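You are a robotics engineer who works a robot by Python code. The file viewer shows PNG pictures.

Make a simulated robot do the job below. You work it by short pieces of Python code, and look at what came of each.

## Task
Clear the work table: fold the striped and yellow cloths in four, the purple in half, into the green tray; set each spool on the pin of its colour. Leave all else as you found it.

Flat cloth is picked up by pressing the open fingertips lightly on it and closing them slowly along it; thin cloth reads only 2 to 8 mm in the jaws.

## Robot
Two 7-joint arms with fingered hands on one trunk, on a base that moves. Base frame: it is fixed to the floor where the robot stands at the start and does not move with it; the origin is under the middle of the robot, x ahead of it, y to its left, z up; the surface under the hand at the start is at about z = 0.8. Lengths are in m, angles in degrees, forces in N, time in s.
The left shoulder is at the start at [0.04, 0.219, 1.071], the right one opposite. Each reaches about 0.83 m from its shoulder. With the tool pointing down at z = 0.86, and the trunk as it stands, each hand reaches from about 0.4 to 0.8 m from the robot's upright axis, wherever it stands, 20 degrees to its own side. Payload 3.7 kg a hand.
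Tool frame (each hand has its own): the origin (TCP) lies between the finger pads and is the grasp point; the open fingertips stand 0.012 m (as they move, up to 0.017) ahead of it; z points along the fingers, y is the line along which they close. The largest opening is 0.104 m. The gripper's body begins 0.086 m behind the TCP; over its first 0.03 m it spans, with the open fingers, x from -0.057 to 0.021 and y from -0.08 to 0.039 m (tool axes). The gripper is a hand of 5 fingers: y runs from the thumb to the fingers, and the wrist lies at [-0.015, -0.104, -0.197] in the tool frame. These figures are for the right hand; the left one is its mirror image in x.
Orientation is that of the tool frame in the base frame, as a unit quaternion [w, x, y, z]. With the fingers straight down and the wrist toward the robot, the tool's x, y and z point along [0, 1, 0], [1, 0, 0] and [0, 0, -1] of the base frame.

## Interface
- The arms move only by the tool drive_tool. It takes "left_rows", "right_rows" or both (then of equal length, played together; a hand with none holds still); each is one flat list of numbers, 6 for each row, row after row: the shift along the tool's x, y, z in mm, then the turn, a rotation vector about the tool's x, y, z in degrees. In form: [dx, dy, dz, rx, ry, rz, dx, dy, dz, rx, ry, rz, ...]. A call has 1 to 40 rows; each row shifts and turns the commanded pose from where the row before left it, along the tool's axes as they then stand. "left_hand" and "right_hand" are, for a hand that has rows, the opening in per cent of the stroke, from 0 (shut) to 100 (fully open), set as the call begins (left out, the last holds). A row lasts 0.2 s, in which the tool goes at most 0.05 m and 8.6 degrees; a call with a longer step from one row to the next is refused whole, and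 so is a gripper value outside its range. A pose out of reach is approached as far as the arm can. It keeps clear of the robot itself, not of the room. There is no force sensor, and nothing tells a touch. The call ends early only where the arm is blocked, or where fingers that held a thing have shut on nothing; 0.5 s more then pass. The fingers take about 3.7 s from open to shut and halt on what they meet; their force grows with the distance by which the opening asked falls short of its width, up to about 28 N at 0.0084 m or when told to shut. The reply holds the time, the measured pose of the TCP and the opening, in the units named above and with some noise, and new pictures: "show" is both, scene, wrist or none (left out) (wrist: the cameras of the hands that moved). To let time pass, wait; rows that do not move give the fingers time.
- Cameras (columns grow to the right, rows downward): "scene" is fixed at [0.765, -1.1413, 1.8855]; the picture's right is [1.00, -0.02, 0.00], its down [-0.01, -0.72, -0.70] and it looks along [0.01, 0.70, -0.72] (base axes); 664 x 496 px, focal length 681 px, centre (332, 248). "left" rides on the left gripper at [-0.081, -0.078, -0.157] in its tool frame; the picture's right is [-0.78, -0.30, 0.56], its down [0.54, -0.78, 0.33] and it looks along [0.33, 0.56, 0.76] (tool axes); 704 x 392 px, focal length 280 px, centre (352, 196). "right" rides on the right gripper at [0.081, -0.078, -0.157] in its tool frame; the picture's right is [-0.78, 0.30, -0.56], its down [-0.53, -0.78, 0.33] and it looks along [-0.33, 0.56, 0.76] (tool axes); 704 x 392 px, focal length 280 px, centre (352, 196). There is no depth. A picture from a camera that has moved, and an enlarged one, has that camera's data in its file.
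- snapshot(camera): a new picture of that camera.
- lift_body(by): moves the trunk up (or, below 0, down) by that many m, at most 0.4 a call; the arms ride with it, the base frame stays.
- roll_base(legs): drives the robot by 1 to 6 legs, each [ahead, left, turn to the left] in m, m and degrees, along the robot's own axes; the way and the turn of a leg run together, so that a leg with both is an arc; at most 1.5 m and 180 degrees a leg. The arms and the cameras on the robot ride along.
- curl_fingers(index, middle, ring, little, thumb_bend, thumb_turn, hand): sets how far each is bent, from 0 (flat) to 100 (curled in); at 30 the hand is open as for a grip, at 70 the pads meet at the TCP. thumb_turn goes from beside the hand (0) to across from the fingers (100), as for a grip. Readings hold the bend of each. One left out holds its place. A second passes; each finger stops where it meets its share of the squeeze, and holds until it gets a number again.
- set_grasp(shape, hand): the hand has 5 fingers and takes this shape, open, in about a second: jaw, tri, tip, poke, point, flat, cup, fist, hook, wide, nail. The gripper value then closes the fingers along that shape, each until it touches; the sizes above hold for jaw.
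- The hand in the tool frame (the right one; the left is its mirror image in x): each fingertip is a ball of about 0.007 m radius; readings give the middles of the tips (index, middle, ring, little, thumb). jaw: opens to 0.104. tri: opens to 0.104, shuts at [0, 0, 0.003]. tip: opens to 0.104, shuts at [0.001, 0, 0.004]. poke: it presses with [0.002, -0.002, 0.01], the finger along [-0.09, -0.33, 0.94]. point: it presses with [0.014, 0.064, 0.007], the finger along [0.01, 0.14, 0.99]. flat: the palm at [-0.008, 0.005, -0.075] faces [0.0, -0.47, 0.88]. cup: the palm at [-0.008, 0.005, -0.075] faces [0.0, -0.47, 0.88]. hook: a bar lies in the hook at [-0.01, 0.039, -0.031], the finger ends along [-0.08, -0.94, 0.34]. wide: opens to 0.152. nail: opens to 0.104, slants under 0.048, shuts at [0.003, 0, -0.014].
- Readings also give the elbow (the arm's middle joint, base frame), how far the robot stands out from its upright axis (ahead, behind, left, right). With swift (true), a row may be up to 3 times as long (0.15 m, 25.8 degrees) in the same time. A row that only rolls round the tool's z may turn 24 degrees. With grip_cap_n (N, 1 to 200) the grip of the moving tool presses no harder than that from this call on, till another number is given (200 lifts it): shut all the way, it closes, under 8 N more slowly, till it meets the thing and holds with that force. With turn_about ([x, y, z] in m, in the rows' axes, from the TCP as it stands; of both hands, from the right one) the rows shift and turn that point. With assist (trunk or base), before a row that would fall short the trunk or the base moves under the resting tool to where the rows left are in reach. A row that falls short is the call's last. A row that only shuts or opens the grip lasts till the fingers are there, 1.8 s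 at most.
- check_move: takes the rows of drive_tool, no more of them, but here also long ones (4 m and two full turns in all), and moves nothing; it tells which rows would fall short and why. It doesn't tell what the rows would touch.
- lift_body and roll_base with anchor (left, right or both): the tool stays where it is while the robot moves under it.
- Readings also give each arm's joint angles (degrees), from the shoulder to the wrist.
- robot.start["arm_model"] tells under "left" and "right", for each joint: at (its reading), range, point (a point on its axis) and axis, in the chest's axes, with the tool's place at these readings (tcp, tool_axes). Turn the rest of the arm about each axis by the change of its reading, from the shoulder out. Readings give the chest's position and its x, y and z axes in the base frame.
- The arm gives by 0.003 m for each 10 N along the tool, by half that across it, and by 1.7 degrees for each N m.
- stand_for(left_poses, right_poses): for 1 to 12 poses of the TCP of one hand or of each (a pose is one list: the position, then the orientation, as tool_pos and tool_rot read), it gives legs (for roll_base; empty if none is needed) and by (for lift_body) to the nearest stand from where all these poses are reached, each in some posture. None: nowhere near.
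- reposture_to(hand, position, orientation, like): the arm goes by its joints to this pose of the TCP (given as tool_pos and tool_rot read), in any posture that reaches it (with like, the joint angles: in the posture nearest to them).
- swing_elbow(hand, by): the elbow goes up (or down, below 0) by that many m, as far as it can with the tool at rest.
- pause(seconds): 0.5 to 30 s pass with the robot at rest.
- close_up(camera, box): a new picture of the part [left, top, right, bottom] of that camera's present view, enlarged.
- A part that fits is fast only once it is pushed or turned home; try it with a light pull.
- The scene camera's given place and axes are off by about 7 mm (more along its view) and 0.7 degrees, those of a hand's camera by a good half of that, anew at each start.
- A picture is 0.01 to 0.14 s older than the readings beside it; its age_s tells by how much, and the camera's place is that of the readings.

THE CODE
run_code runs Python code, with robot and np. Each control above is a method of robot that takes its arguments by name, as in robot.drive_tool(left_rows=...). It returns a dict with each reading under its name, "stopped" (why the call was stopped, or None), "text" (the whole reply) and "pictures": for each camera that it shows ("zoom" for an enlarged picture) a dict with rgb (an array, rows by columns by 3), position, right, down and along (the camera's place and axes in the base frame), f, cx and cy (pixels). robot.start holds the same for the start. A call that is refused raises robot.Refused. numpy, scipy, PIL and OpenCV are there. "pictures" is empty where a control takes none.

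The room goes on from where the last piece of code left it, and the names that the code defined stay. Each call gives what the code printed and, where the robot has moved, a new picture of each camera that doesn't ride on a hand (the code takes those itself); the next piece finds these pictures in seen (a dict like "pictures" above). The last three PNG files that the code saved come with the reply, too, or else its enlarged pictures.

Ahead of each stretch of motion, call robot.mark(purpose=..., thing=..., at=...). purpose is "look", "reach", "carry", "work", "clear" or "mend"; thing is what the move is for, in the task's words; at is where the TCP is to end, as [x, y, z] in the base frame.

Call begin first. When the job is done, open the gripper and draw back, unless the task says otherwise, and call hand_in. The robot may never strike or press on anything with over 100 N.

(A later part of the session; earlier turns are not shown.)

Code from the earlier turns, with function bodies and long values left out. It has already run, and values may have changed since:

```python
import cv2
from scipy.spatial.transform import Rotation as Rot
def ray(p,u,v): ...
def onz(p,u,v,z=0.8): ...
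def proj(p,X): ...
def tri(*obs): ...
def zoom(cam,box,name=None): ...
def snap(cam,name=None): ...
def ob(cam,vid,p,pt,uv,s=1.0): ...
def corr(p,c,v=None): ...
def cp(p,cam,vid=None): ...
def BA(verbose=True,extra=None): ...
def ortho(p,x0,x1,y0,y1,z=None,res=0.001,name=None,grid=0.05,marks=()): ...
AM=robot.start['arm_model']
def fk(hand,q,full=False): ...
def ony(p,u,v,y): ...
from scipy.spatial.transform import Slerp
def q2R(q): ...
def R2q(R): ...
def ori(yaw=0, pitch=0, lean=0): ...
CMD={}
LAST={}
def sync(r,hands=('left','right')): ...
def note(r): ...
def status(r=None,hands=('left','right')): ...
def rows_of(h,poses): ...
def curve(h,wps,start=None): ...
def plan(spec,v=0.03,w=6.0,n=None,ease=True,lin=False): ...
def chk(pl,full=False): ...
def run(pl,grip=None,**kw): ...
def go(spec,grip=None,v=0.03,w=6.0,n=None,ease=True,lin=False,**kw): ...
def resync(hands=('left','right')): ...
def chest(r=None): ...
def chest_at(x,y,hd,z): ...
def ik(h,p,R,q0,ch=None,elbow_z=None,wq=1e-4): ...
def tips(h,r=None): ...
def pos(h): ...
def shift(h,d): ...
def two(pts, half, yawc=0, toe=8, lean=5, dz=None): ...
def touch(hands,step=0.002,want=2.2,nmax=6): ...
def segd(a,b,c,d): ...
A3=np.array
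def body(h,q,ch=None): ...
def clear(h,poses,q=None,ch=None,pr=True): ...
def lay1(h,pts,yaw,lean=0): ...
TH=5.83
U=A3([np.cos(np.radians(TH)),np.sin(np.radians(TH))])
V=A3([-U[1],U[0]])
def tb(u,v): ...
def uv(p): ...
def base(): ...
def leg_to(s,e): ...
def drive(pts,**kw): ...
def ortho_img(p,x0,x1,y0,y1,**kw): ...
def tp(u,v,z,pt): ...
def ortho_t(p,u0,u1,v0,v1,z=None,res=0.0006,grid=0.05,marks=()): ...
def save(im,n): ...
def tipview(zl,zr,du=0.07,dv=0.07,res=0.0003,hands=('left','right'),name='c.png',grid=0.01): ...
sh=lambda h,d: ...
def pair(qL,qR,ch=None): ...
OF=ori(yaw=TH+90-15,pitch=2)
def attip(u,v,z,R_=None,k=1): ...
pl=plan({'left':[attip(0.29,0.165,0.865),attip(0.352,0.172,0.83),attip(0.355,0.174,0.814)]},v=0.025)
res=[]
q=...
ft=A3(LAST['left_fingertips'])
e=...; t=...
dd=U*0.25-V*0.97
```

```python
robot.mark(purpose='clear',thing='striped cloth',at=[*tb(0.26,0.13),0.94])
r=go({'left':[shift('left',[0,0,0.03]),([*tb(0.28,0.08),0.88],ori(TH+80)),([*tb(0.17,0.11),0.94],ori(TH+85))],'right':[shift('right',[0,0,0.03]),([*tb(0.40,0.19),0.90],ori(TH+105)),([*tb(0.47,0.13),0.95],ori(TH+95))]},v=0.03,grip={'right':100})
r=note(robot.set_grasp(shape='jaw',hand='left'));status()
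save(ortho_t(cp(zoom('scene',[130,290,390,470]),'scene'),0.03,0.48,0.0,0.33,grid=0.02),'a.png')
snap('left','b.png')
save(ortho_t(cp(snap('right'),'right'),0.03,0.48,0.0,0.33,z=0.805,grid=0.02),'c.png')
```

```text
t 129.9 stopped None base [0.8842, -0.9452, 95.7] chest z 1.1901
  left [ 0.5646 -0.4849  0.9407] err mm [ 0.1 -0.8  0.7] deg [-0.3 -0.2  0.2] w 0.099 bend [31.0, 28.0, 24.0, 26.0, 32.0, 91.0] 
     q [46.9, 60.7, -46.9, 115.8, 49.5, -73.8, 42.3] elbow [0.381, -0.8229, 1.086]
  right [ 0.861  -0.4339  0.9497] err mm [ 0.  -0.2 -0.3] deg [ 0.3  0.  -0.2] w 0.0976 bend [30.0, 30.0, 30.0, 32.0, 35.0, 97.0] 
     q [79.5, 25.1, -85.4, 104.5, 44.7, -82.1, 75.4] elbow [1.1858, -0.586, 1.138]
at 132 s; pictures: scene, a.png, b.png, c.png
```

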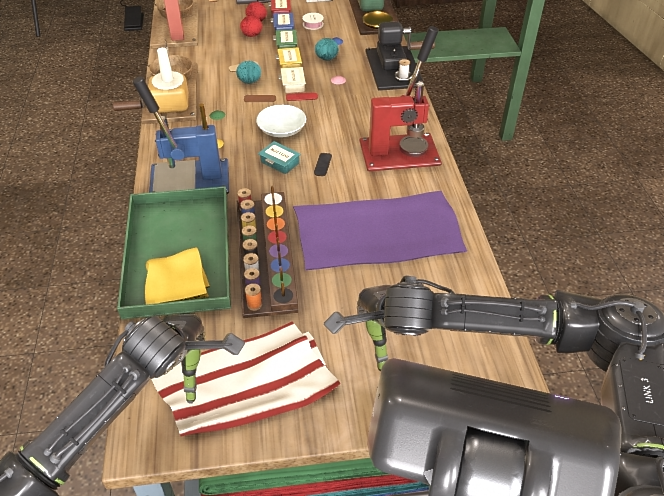

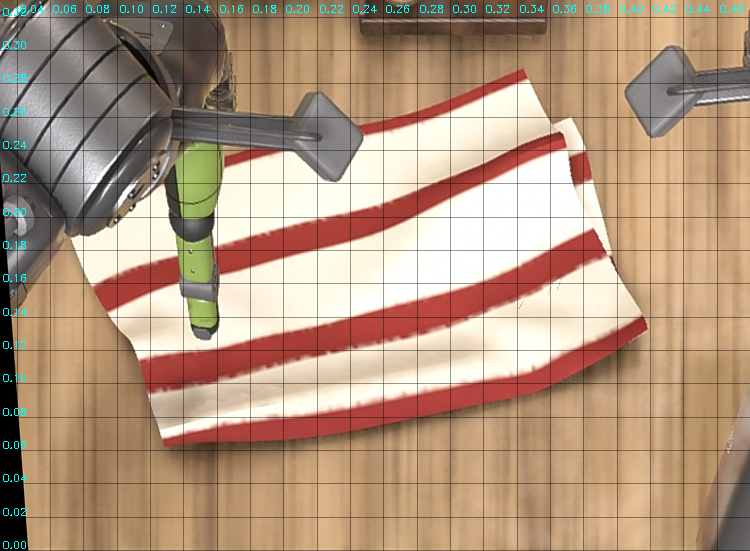

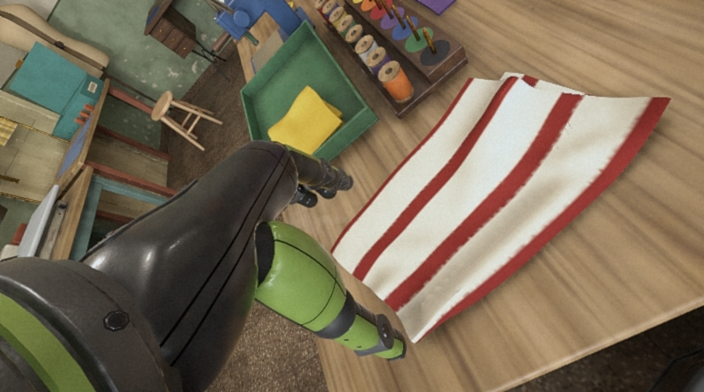

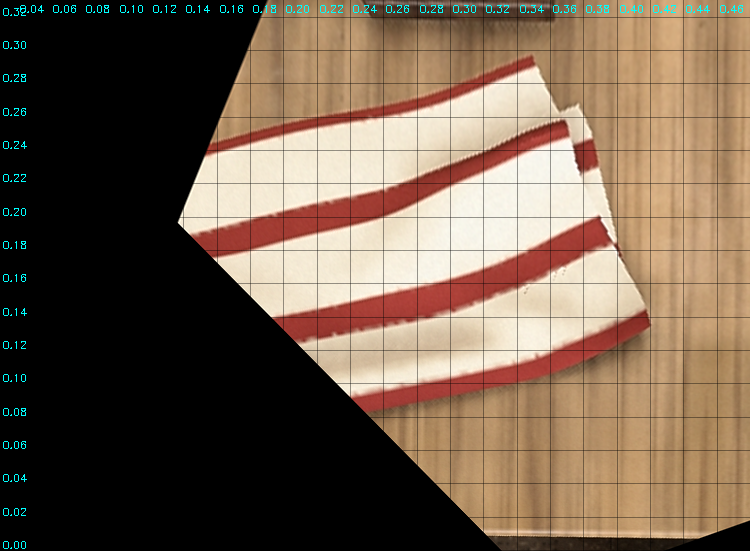

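```python
Lc=cp(snap('left'),'left');print('stool',onz(Lc,222,124,0),onz(Lc,200,150,0),'bench',onz(Lc,160,215,0))
def margin(h,q):
    rg=A3(AM[h]['range']);return np.minimum(q-rg[:,0],rg[:,1]-q).min()
def trystand(u,v,hd,h,poses,cz=1.19,q0=None,verbose=False):
    ch=chest_at(*tb(u,v),TH+hd,cz);q=A3(LAST[h+'_joint angles']) if q0 is None else A3(q0);out=[]
    for p,R in poses:
        q,e,el=ik(h,p,R,q,ch);out.append((e,margin(h,q)))
        if verbose: print('   ',q.round(0),round(e,4),el.round(3))
    return max(o[0] for o in out),min(o[1] for o in out)
def TP(u,v,z,yaw=0,pitch=0,lean=0): return (A3([*tb(u,v),z]),ori(TH+yaw,pitch,lean))
poses=[TP(0.235,0.15,0.9,15),TP(0.235,0.15,0.818,15),TP(0.235,0.15,0.96,15),TP(0.05,0.35,0.97,10),TP(-0.06,0.575,0.95,5),TP(0.02,0.575,0.88,5),TP(0.17,0.575,0.835,5,-10),TP(0.19,0.575,0.87,5,0)]
for u in(-0.40,-0.45):
  for v in(0.28,0.36):
    for hd in(20,30,40): print(u,v,hd,np.round(trystand(u,v,hd,'right',poses),3))
trystand(-0.43,0.32,30,'right',poses,verbose=True)
```

```text
stool [-0.8587  1.7788  0.    ] [-1.2019  1.7098  0.    ] bench [-1.8358  1.3248  0.    ]
-0.4 0.28 20 [0.016 0.   ]
-0.4 0.28 30 [0.    4.197]
-0.4 0.28 40 [0.    0.183]
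-0.4 0.36 20 [0.    1.753]
-0.4 0.36 30 [0. 0.]
-0.4 0.36 40 [0.021 0.   ]
-0.45 0.28 20 [0.049 0.093]
-0.45 0.28 30 [0.011 5.57 ]
-0.45 0.28 40 [0.    5.176]
-0.45 0.36 20 [0.    6.941]
-0.45 0.36 30 [0.    3.673]
-0.45 0.36 40 [0.    1.095]
    [ 73.  80. -88.  96.  60. -46.  44.] 0.0 [ 0.343 -0.7    1.171]
    [ 64.  75. -92.  89.  51. -35.  53.] 0.0 [ 0.355 -0.682  1.147]
    [ 77.  82. -82.  98.  65. -55.  39.] 0.0 [ 0.338 -0.707  1.18 ]
    [ 79.  56. -83. 131.  47. -95.  92.] 0.0 [ 0.408 -0.582  1.156]
    [  78.    5.  -86.  100.   45. -111.  111.] 0.0 [ 0.362 -0.315  1.127]
    [ 74.  10. -91.  89.  39. -95. 104.] 0.0 [ 0.373 -0.344  1.105]
    [ 73.   6. -84.  44.  49. -70.  71.] 0.0 [ 0.358 -0.322  1.1  ]
    [ 75.   9. -87.  53.  41. -72.  78.] 0.0 [ 0.371 -0.336  1.112]
at 134 s; pictures: none, as the robot has not moved
```

```python
robot.mark(purpose='reach',thing='striped cloth',at=[*tb(0.235,0.155),0.815])
S1=[*tb(-0.36,0.19),TH+12]
r=drive([[0.56,-1.0,TH+88],[0.03,-0.556,TH+4],S1]);status();print(S1)
save(ortho_t(cp(zoom('scene',[130,290,390,470]),'scene'),0.03,0.48,0.0,0.33,grid=0.02),'a.png')
snap('left','b.png');snap('right','c.png');
```

```text
[[-0.0277, 0.3276, -1.87], [0.0236, 0.7571, -84.0], [0.0225, 0.0951, 8.0]]
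t 141.8 stopped None base [0.0378, -0.4527, 17.3] chest z 1.1902
  left [ 0.4273 -0.0479  0.9401] err mm [0. 0. 0.] deg [0. 0. 0.] w 0.0969 bend [31.0, 30.0, 30.0, 30.0, 34.0, 97.0] 
     q [46.9, 60.6, -47.0, 115.9, 49.2, -73.7, 42.4] elbow [0.059, 0.0639, 1.0861]
  right [ 0.5359 -0.3286  0.9498] err mm [0. 0. 0.] deg [0. 0. 0.] w 0.0976 bend [30.0, 30.0, 30.0, 31.0, 35.0, 97.0] 
     q [79.5, 25.2, -85.4, 104.7, 44.7, -82.1, 75.4] elbow [0.4522, -0.6781, 1.1381]
[np.float64(0.029162374270170398), np.float64(-0.4583505372806153), 17.83]
at 144 s; pictures: scene, a.png, b.png, c.png
```

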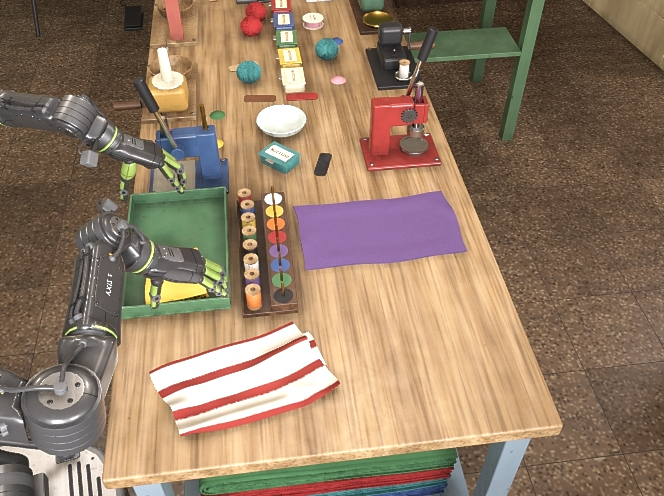

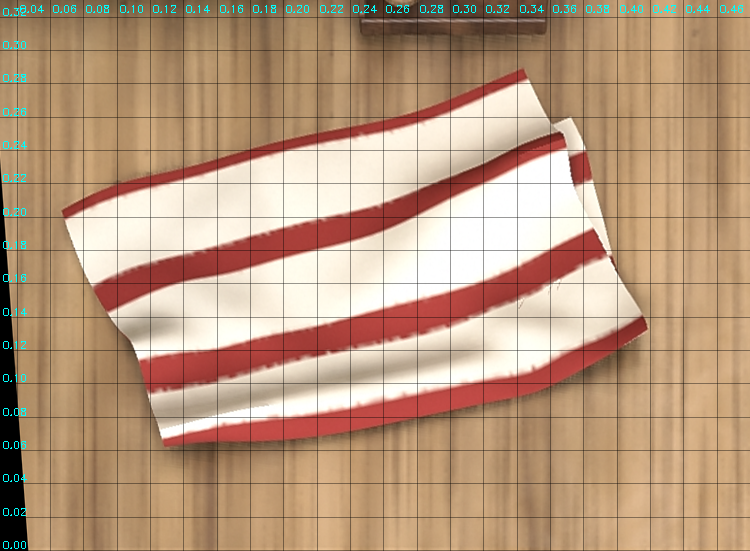

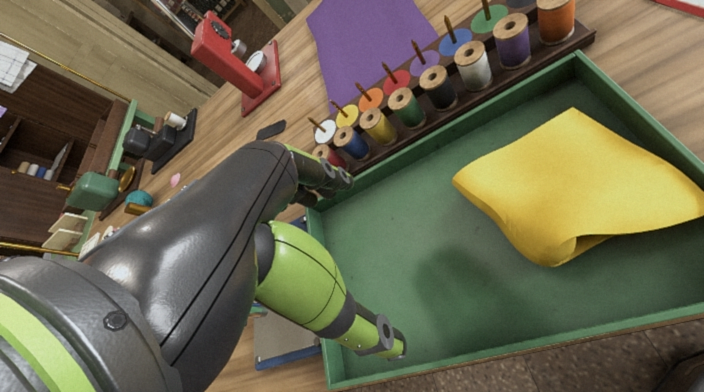

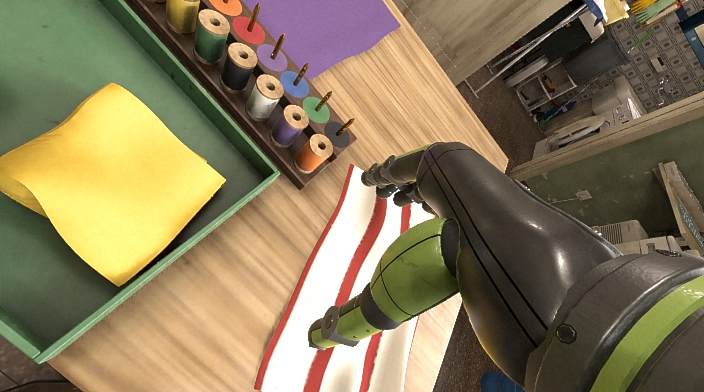

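```python
O3=ori(TH+16,0.3,-2);g3=tb(0.2395,0.158)
pl=plan({'right':[([*tb(0.225,0.18),0.875],O3),([*g3,0.845],O3),([*g3,0.8195],O3)]},v=0.025);chk(pl)
r=run(pl,grip={'right':88});status(hands=['right'])
touch(['right'],want=3.0);status(hands=['right'])
save(ortho_t(cp(snap('right','b.png'),'right'),0.03,0.48,0.0,0.33,z=0.807,grid=0.02,marks=list(tips('right'))+[pos('right')]),'c.png')
```

```text
check: every row is in reach
right fingertips at the last pose, as now bent (base frame): [[0.682, -0.402, 0.818], [0.688, -0.418, 0.816], [0.695, -0.433, 0.819], [0.697, -0.449, 0.838], [0.574, -0.451, 0.818]]
t 149.1 stopped None base [0.0379, -0.4529, 17.2] chest z 1.1902
  right [ 0.6288 -0.4299  0.8205] err mm [-0.  -0.6  1. ] deg [-0.1 -0.4  0.2] w 0.0931 bend [35.0, 35.0, 35.0, 35.0, 35.0, 98.0] 
     q [66.5, 37.9, -88.1, 89.6, 38.3, -54.2, 63.2] elbow [0.423, -0.7521, 1.087]
{'right': (np.float64(0.8175), array([ 0.8, -0.1,  0.6]))}
{'right': (np.float64(0.8155), array([ 0.6, -0.1,  1.4]))}
{'right': (np.float64(0.8135), array([0.3, 0.5, 3.4]))}
t 151.3 stopped None base [0.0379, -0.4529, 17.2] chest z 1.1903
  right [ 0.6291 -0.4288  0.8169] err mm [0.3 0.5 3.4] deg [ 0.  -0.6  0.2] w 0.0903 bend [35.0, 35.0, 35.0, 35.0, 36.0, 98.0] 
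     q [66.0, 37.6, -88.1, 89.0, 37.6, -53.7, 63.4] elbow [0.422, -0.7511, 1.0851]
at 152 s; pictures: scene, b.png, c.png
```

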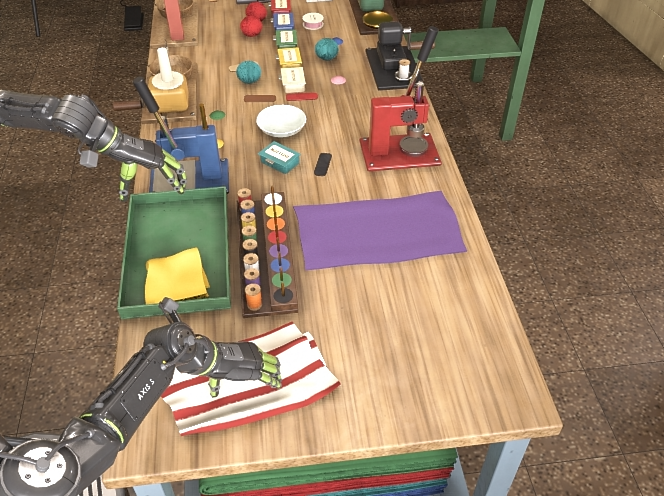

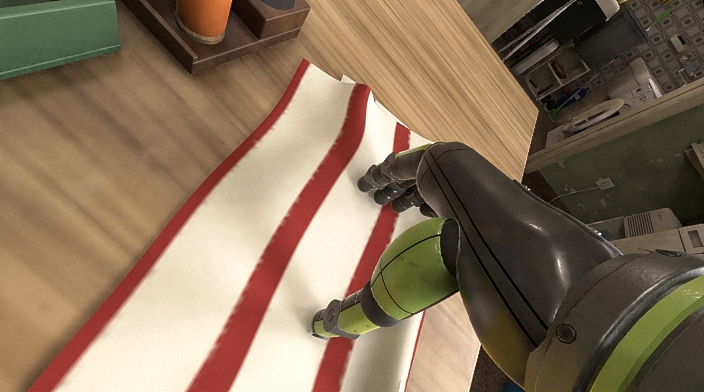

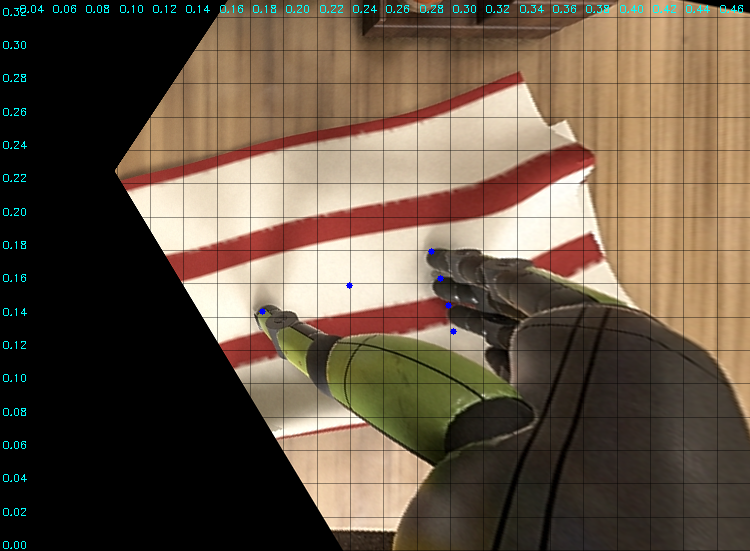

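```python
robot.mark(purpose='work',thing='striped cloth',at=[*g3,0.815])
r=go({'right':[CMD['right']]},n=13,grip={'right':0});status(hands=['right']);print(r['right_fingertips'])
save(ortho_t(cp(zoom('scene',[130,290,390,470]),'scene'),0.03,0.48,0.0,0.33,grid=0.02,marks=[pos('right')]),'a.png')
save(ortho_t(cp(snap('right','b.png'),'right'),0.03,0.48,0.0,0.33,z=0.807,grid=0.02,marks=list(tips('right'))+[pos('right')]),'c.png')
```

```text
t 158.8 stopped None base [0.0379, -0.4529, 17.2] chest z 1.1902
  right [ 0.6299 -0.4286  0.8182] err mm [1.1 0.7 4.7] deg [ 0.  -0.4  0.3] w 0.0021 bend [71.0, 68.0, 71.0, 72.0, 65.0, 100.0] 
     q [66.2, 37.5, -88.0, 88.8, 38.2, -53.6, 62.9] elbow [0.4229, -0.7509, 1.0851]
[[0.0054, 0.0011, 0.0042], [-0.0117, 0.01, 0.0028], [-0.0271, 0.0018, 0.001], [-0.0417, 0.0009, -0.0117], [0.0016, -0.013, 0.0029]]
at 160 s; pictures: scene, a.png, b.png, c.png
```

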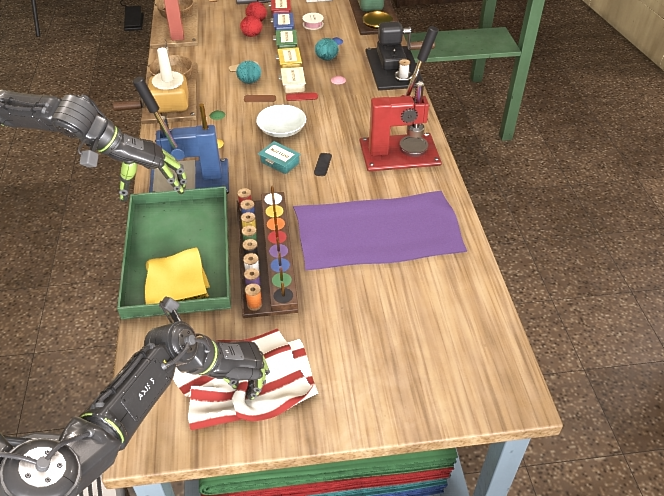

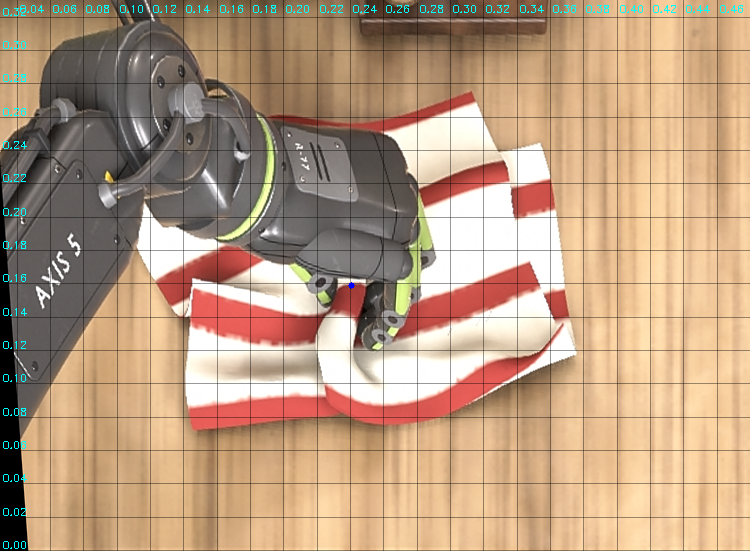

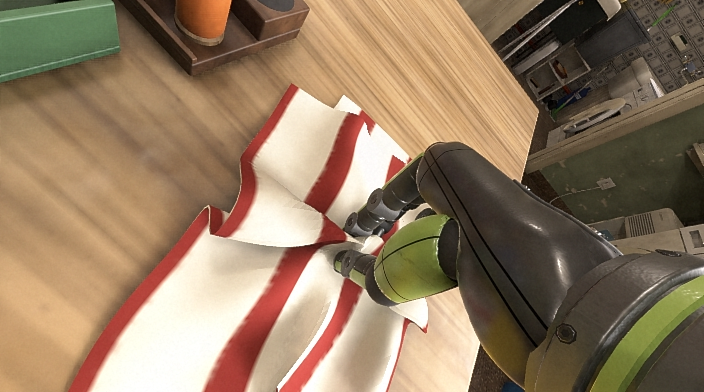

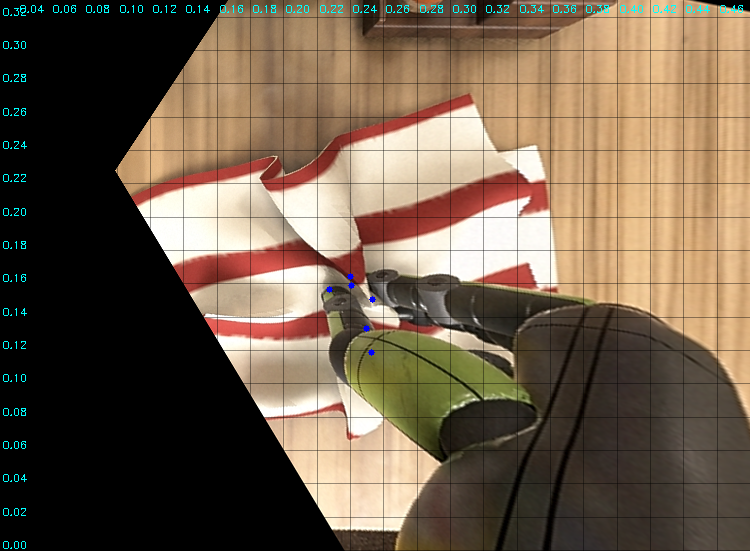

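```python
robot.mark(purpose='carry',thing='striped cloth',at=[*g3,0.96])
r=go({'right':[([*g3,0.87],O3),([*g3,0.955],O3)]},v=0.016);status(hands=['right'])
zoom('scene',[150,260,340,430],'a.png');snap('right','b.png');snap('left','c.png');
```

```text
t 163.1 stopped None base [0.0379, -0.4529, 17.2] chest z 1.1898
  right [ 0.6284 -0.4297  0.9553] err mm [-0.4 -0.4  0.3] deg [-0.1 -0.1  0.3] w 0.001 bend [71.0, 71.0, 71.0, 72.0, 66.0, 100.0] 
     q [80.3, 41.5, -83.6, 98.3, 53.0, -67.2, 57.9] elbow [0.4341, -0.7659, 1.15]
at 165 s; pictures: scene, a.png, b.png, c.png
```

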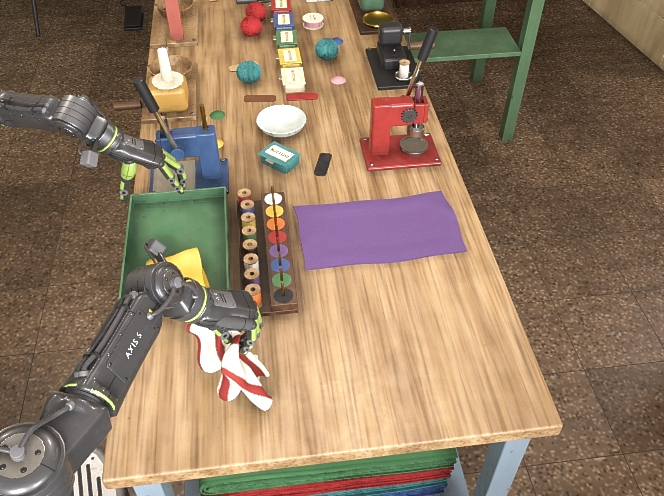

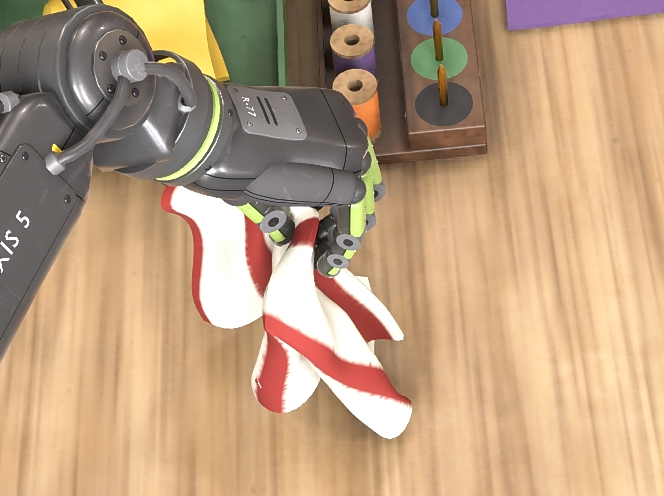

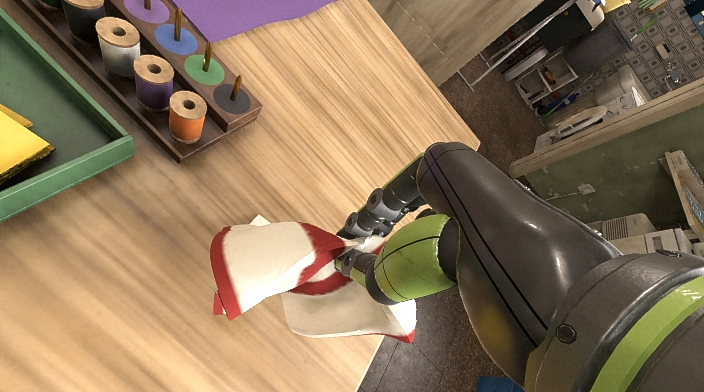

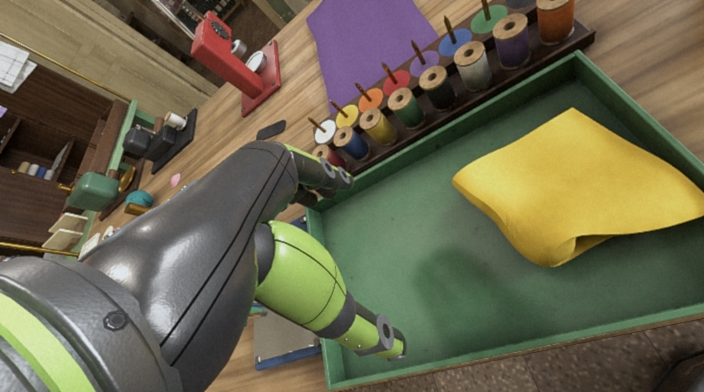

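```python
ZA=cp(zoom('right',[190,190,430,360],'a.png'),'right');ZB=cp(zoom('scene',[175,305,290,420],'b.png'),'scene')
```

```text
at 167 s; pictures: a.png, b.png
```

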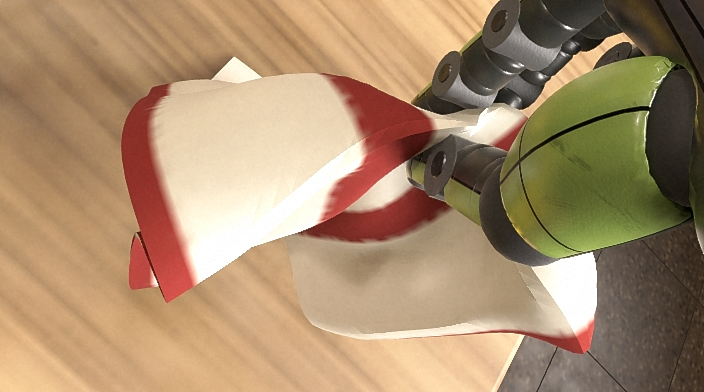

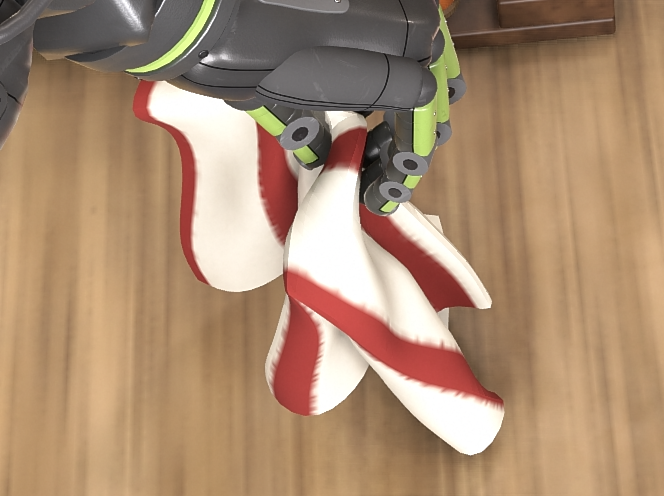

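```python
U3=A3([*U,0]);V3=A3([*V,0]);Z3=A3([0,0,1.])
def W(u,v,z): return A3([*tb(u,v),z])
def Wv(a,b,c): return U3*a+V3*b+Z3*c
def uvz(p): return A3([*uv(p),p[2]])
def ozy(z,y):
    z=A3(z,float);z/=np.linalg.norm(z);y=A3(y,float);y-=z*(y@z);y/=np.linalg.norm(y);return Rot.from_matrix(np.c_[np.cross(y,z),y,z])
HL=ori(TH+12,0,70)
robot.mark(purpose='mend',thing='striped cloth',at=list(W(0.21,0.16,1.11)))
pl=plan({'left':[(W(0.11,0.46,0.99),ori(TH+10,0,35)),(W(0.15,0.35,1.0),HL)],'right':[(W(0.225,0.158,1.04),O3),(W(0.21,0.16,1.11),O3)]},v=0.03)
chk(pl);qL=clear('left',pl['left']);qR=clear('right',pl['right']);print(pair(qL,qR))
```

```text
check: every row is in reach
left fingertips at the last pose, as now bent (base frame): [[0.575, -0.236, 1.005], [0.577, -0.229, 0.989], [0.574, -0.22, 0.974], [0.565, -0.199, 0.966], [0.463, -0.267, 1.0]]
right fingertips at the last pose, as now bent (base frame): [[0.598, -0.423, 1.107], [0.609, -0.438, 1.108], [0.61, -0.456, 1.108], [0.615, -0.469, 1.121], [0.587, -0.434, 1.107]]
left min clearance (np.float64(0.104), 'palm', 'lever', 0) lowest 0.919 ik err 0.0 end q [ 31.  39. -34. 106.  70. -35.  58.] elbow [ 0.093 -0.008  0.979]
right min clearance (np.float64(0.486), 'cam', 'lever', 0) lowest 1.094 ik err 0.0 end q [ 96.  41. -76. 101.  68. -83.  55.] elbow [ 0.437 -0.761  1.221]
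(np.float64(0.235), 'cam', 'cam')
at 168 s; pictures: scene
```

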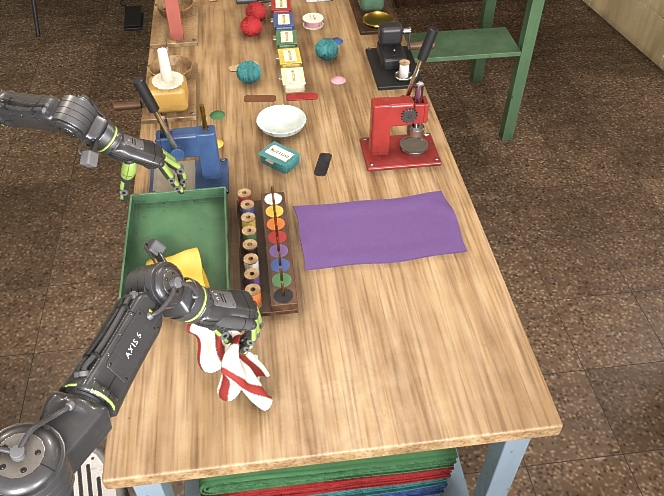

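```python
r=run(pl,grip={'left':60});status()
PL=cp(snap('left','a.png'),'left');PR=cp(zoom('right',[190,190,430,360],'b.png'),'right');PS=cp(zoom('scene',[140,230,280,370],'c.png'),'scene')
```

```text
t 174.0 stopped None base [0.0379, -0.4529, 17.2] chest z 1.1896
  left [ 0.5199 -0.2481  1.0001] err mm [-0.4 -0.7  0.1] deg [0.2 0.1 0.2] w 0.0633 bend [46.0, 46.0, 46.0, 46.0, 46.0, 100.0] 
     q [29.9, 38.7, -33.7, 107.0, 68.9, -35.5, 58.6] elbow [0.0911, -0.01, 0.9781]
  right [ 0.5991 -0.4307  1.1105] err mm [-0.2 -0.4  0.5] deg [-0.1 -0.1 -0.1] w 0.001 bend [71.0, 71.0, 71.0, 72.0, 66.0, 100.0] 
     q [95.5, 40.7, -75.2, 101.6, 67.8, -84.4, 55.4] elbow [0.437, -0.7619, 1.2201]
at 174 s; pictures: scene, a.png, b.png, c.png
```

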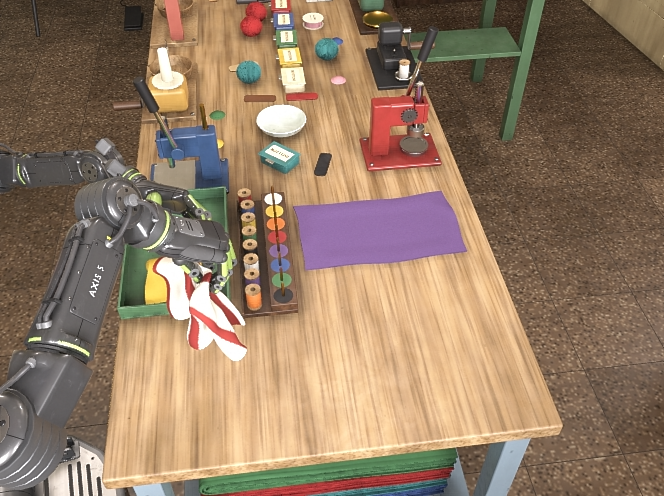

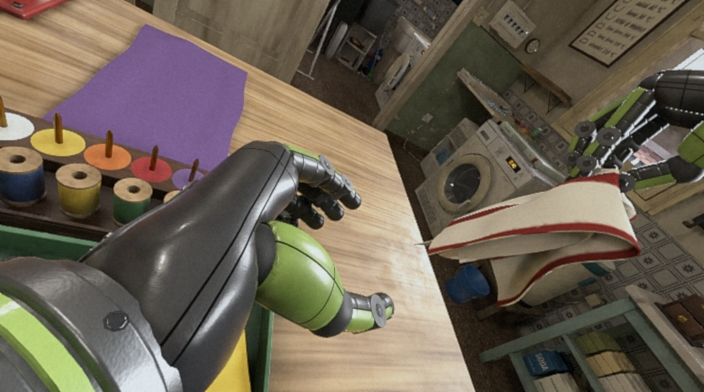

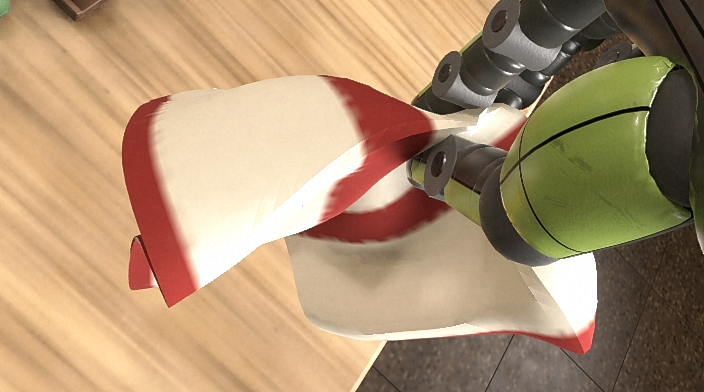

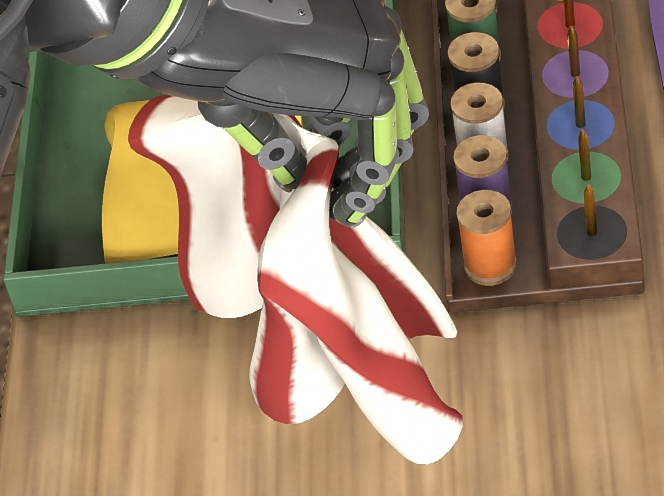

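```python
PL=cp(zoom('left',[400,150,660,320],'a.png'),'left')
def virt(p,target,f=900,size=(600,600)):
    # upright virtual view from the same place
    a=A3(target)-p['position'];a/=np.linalg.norm(a);r_=np.cross(a,[0,0,1]);r_/=np.linalg.norm(r_);d=np.cross(a,r_)
    q=dict(position=p['position'],right=r_,down=d,along=a,f=f,cx=size[0]/2,cy=size[1]/2)
    X,Y=np.meshgrid(np.arange(size[0])+.5,np.arange(size[1])+.5)
    P=p['position']+a+r_*((X-q['cx'])/f)[...,None]+d*((Y-q['cy'])/f)[...,None]
    m=proj(p,P).astype(np.float32);q['rgb']=cv2.remap(np.ascontiguousarray(p['rgb']),m[...,0]-.5,m[...,1]-.5,cv2.INTER_CUBIC);return q
def bright(im,g=0.6): return (255*(im/255.)**g).astype(np.uint8)
VL=virt(PL,W(0.20,0.19,1.04),f=1100,size=(640,700));save(bright(VL['rgb']),'b.png')
```

```text
at 174 s; pictures: a.png, b.png
```

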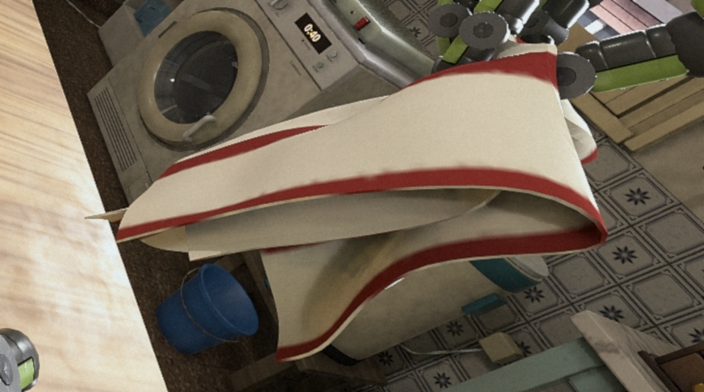

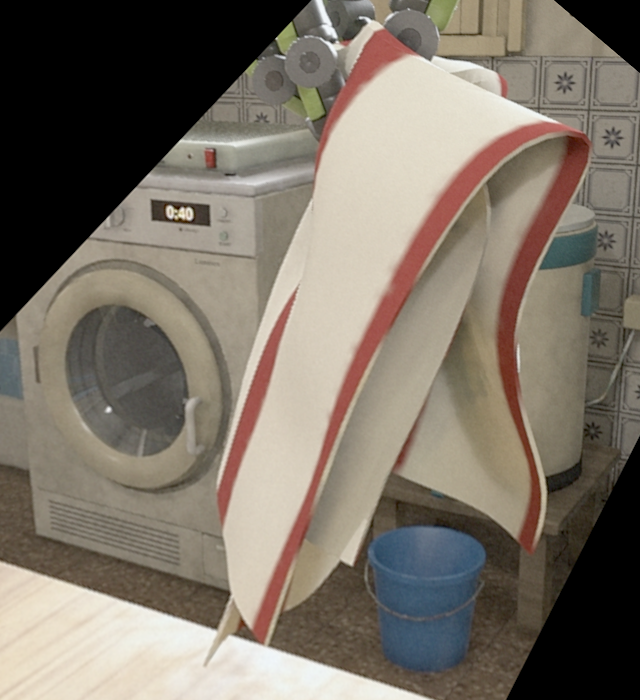

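```python
def t3(*o):
    X,e=tri(*o);print(uvz(X).round(4),e);return X
TLc=t3((VL,530,553),(PS,204,312))
t3((VL,530,553),(PR,160,288));t3((VL,530,553),(PR,130,288));t3((VL,586,136),(PR,168,306));t3((VL,586,136),(PS,131,140))
t3((VL,545,505),(PS,183,282));t3((VL,400,467),(PS,262,310));t3((VL,440,490),(PS,240,318));t3((VL,505,340),(PS,178,195))
def epi(pa,q,pb,name,r=(0.15,0.5)):
    o,d=ray(pa,*q);pts=proj(pb,[o+d*t for t in np.linspace(*r,36)]);return pts
im=PS['rgb'].copy();im2=PR['rgb'].copy()
for q,c in [((530,553),(0,0,255)),((400,467),(0,160,0)),((545,505),(255,0,255)),((505,340),(0,200,200))]:
    for pb,i_ in((PS,im),(PR,im2)):
        for x in epi(VL,q,pb,''): cv2.circle(i_,(int(x[0]),int(x[1])),2,c,-1)
save(im,'a.png');save(im2,'b.png')
```

```text
[0.1409 0.1759 0.9851] [0.0017, 0.0017]
[0.143  0.1725 0.9833] [0.0026, 0.0026]
[0.138  0.1819 0.9883] [0.0008, 0.0008]
[0.1292 0.1844 1.1034] [0.0005, 0.0005]
[0.13   0.1796 1.1029] [0.0002, 0.0002]
[0.135  0.1806 1.0031] [0.0007, 0.0007]
[0.1776 0.1666 0.9986] [0.0069, 0.0069]
[0.1658 0.1661 0.9939] [0.0055, 0.0055]
[0.1424 0.192  1.0516] [0.0015, 0.0015]
at 174 s; pictures: a.png, b.png
```

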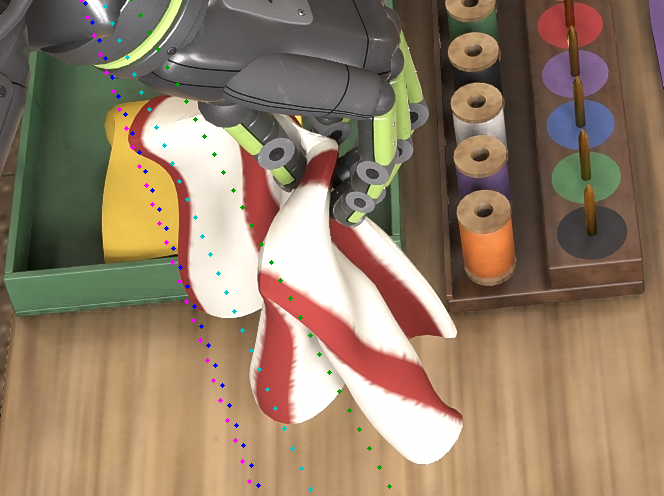

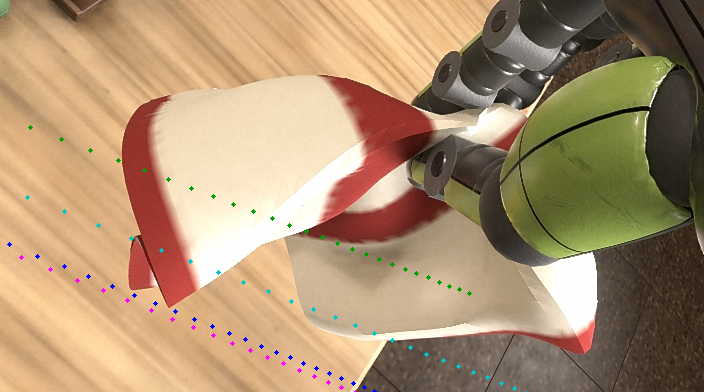

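```python
TLc=W(0.139,0.179,0.987)
def on_sphere(p,q,C,rad):
    o,d=ray(p,*q);b=(o-C)@d;c=(o-C)@(o-C)-rad**2;s=np.sqrt(max(b*b-c,0));return [o+d*(-b-s),o+d*(-b+s)]
for X in on_sphere(VL,(400,467),TLc,0.062): print(uvz(X),proj(PS,X),proj(PR,X))
for X in on_sphere(VL,(470,505),TLc,0.031): print(uvz(X),proj(PS,X),proj(PR,X))
t3((VL,265,645),(PR,150,100));t3((VL,205,667),(PS,440,230))
```

```text
[0.1576 0.2241 1.0253] [225.7684 176.393 ] [ 97.2306 152.7209]
[0.1933 0.1493 0.9905] [312.1295 339.6728] [293.5248 226.9617]
[0.1484 0.2001 1.0077] [210.4252 241.1994] [121.614  228.8471]
[0.164  0.1607 0.9883] [248.8021 329.6877] [222.4524 268.3033]
[0.1965 0.2292 0.9669] [0.0016, 0.0016]
[0.2368 0.2289 0.9526] [0.0182, 0.0182]
at 174 s; pictures: none, as the robot has not moved
```

```python
a=np.radians(-38);zt=Wv(np.cos(a),np.sin(a),-0.27);OG=ozy(zt,Wv(-np.sin(a),np.cos(a),0));zt=OG.apply([0,0,1])
G=W(0.154,0.171,1.011)
pl=plan({'left':[(W(0.095,0.275,1.025),Slerp([0,1],Rot.concatenate([HL,OG]))(0.65)),(G-0.075*zt,OG),(G-0.04*zt,OG)]},v=0.025)
chk(pl);qL=clear('left',pl['left']);print(pair(qL,LAST['right_joint angles']))
robot.mark(purpose='mend',thing='striped cloth',at=list(G))
r=run(pl,grip={'left':38});status(hands=['left'])
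PL2=cp(snap('left','a.png'),'left');PR2=cp(zoom('right',[100,160,430,392],'b.png'),'right');PS2=cp(zoom('scene',[110,230,260,370],'c.png'),'scene')
print(proj(PL2,TLc),proj(PL2,G))
```

```text
check: every row is in reach
left fingertips at the last pose, as now bent (base frame): [[0.534, -0.376, 1.026], [0.53, -0.373, 1.01], [0.524, -0.368, 0.994], [0.512, -0.358, 0.983], [0.491, -0.439, 1.021]]
left min clearance (np.float64(0.178), 'fore', 'lever', 0) lowest 0.814 ik err 0.0 end q [  1. -16. -41. 119. -40. -55. 101.] elbow [ 0.061 -0.319  0.888]
(np.float64(0.14), 'cam', 'cam')
t 177.2 stopped None base [0.0379, -0.4529, 17.2] chest z 1.1902
  left [ 0.5097 -0.4047  1.0213] err mm [-0.  -0.2 -0.1] deg [ 0.3 -0.1  0.1] w 0.0409 bend [55.0, 55.0, 55.0, 55.0, 53.0, 100.0] 
     q [16.1, -1.1, -52.8, 119.3, -38.4, -69.3, 120.5] elbow [0.1131, -0.225, 0.89]
[350.3557 277.8455] [383.5258 260.5035]
at 177 s; pictures: scene, a.png, b.png, c.png
```

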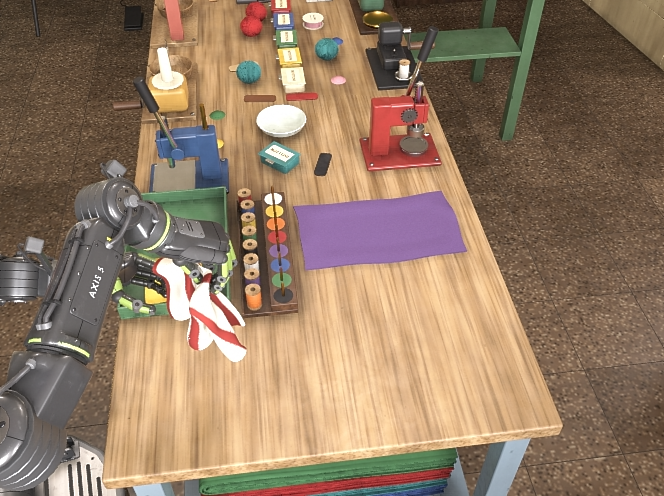

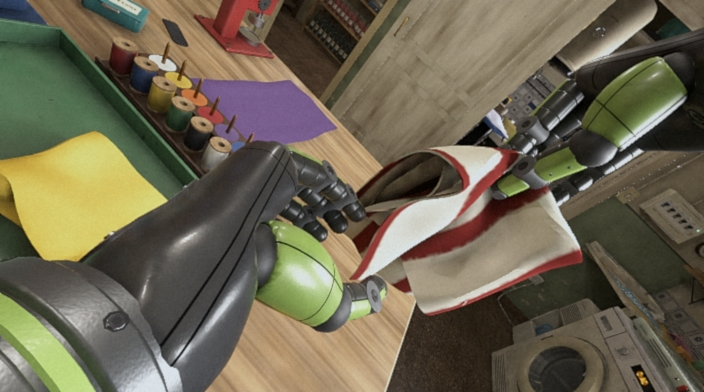

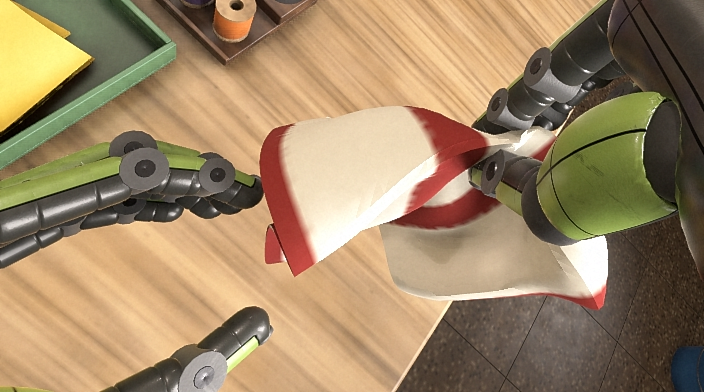

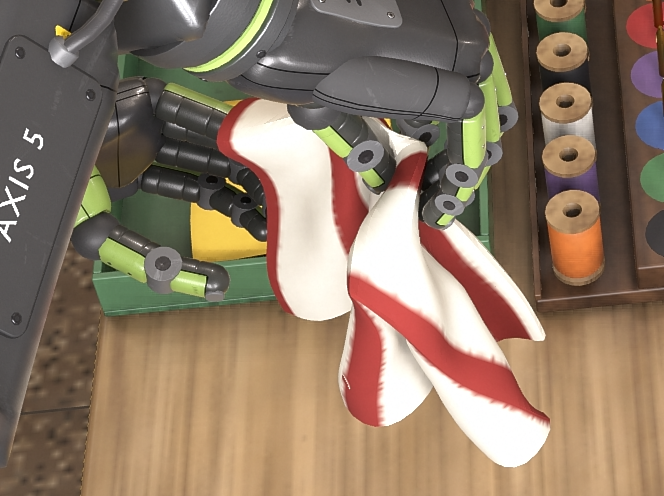

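```python
r=go({'left':[(G,OG)]},v=0.015)
r=go({'left':[CMD['left']]},n=3,grip={'left':0});status(hands=['left']);print(r['left_fingertips'])
zoom('left',[250,130,520,340],'a.png');zoom('right',[100,160,430,392],'b.png');zoom('scene',[110,230,260,370],'c.png');
```

```text
t 181.8 stopped None base [0.0379, -0.4529, 17.2] chest z 1.1896
  left [ 0.5423 -0.4254  1.0113] err mm [-0.1 -0.4  0.3] deg [ 0.3 -0.1  0.2] w 0.0 bend [69.0, 71.0, 72.0, 72.0, 71.0, 100.0] 
     q [24.5, -1.4, -57.4, 110.2, -37.4, -70.6, 129.2] elbow [0.1531, -0.2149, 0.9059]
[[-0.0063, 0.0036, 0.0046], [0.0103, 0.0005, 0.0035], [0.0285, -0.0014, 0.0014], [0.043, 0.0009, -0.0124], [0.001, -0.0066, 0.0028]]
at 182 s; pictures: scene, a.png, b.png, c.png
```

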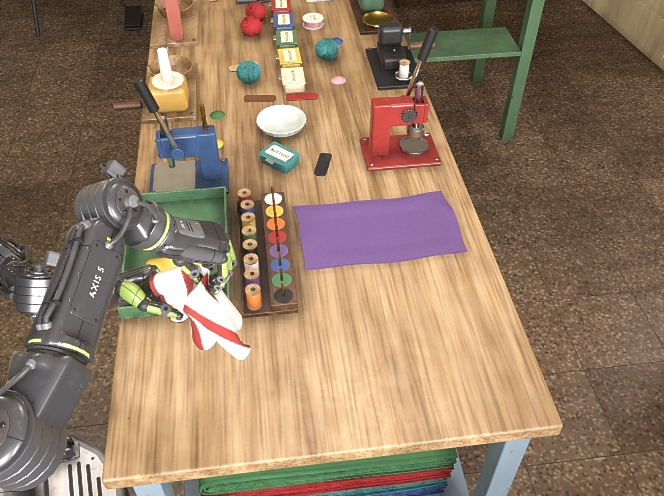

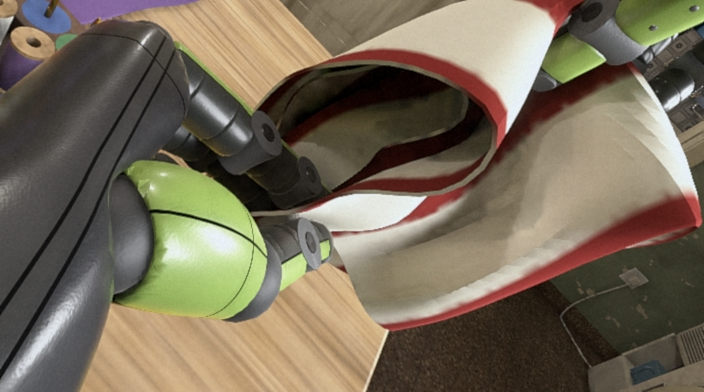

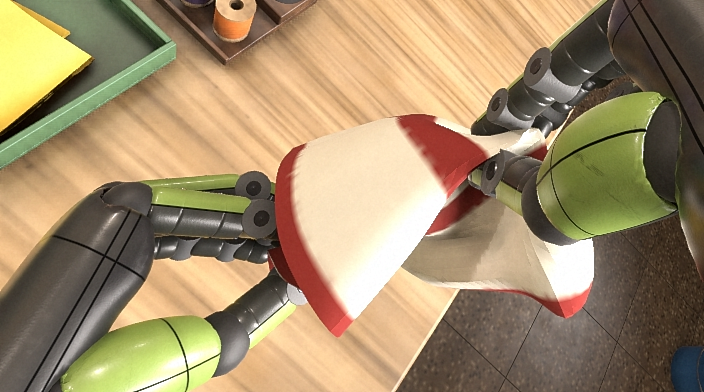

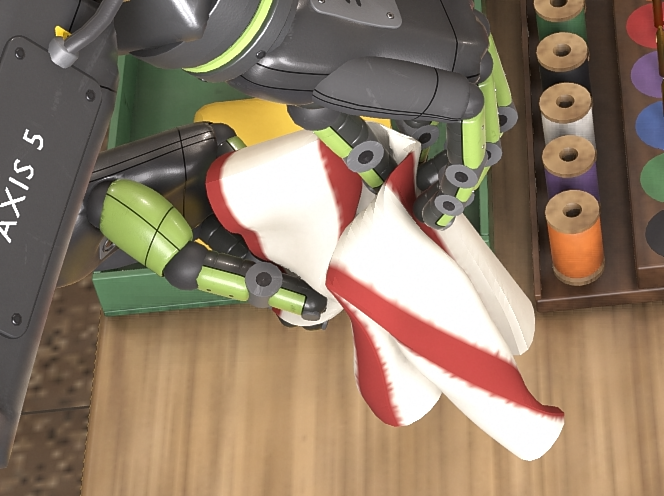

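```python
OH=ori(TH+10,15,50)
sl=Slerp([0,1],Rot.concatenate([OG,OH]))
pl1=plan({'left':[(W(0.16,0.195,1.09),sl(0.35))],'right':[(W(0.235,0.11,1.11),ori(TH+16,0,-12))]},v=0.02)
def pairpath(pl,qL=None,qR=None):
    qL=A3(LAST['left_joint angles']) if qL is None else qL;qR=A3(LAST['right_joint angles']) if qR is None else qR;res=[];low=9
    N=len(next(iter(pl.values())))
    for i in range(N):
        if 'left' in pl: qL,e,_=ik('left',*pl['left'][i],qL)
        if 'right' in pl: qR,e,_=ik('right',*pl['right'][i],qR)
        res.append((*pair(qL,qR),i))
    print('pair',min(res),qL.round(0),qR.round(0));return qL,qR
a_,b_=pairpath(pl1)
sv=dict(CMD);CMD.update({h:pl1[h][-1] for h in pl1})
pl2=plan({'left':[(W(0.175,0.22,1.18),sl(0.7)),(W(0.19,0.215,1.285),OH)],'right':[(W(0.25,0.03,1.12),ori(TH+14,0,-30)),(W(0.22,-0.02,1.03),ori(TH+12,0,-65))]},v=0.025)
CMD.update(sv);pairpath(pl2,a_,b_)
chk({h:pl1[h]+pl2[h] for h in pl1});print(len(pl1['left']),len(pl2['left']))
```

```text
pair (np.float64(0.11), 'cam', 'cam', 2) [ 38.   3. -50. 118. -12. -79. 110.] [ 91.  50. -71.  97.  76. -75.  46.]
pair (np.float64(0.13), 'cam', 'cam', 0) [ 76.   0. -32.  99.  32. -93.  81.] [ 47.  74. -52.  83. 146. -46.  -3.]
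check: every row is in reach
left fingertips at the last pose, as now bent (base frame): [[0.58, -0.384, 1.287], [0.573, -0.375, 1.275], [0.568, -0.362, 1.263], [0.561, -0.344, 1.26], [0.568, -0.383, 1.281]]
right fingertips at the last pose, as now bent (base frame): [[0.627, -0.602, 1.035], [0.635, -0.609, 1.02], [0.632, -0.618, 1.005], [0.637, -0.635, 0.997], [0.615, -0.609, 1.03]]
6 13
at 182 s; pictures: scene
```

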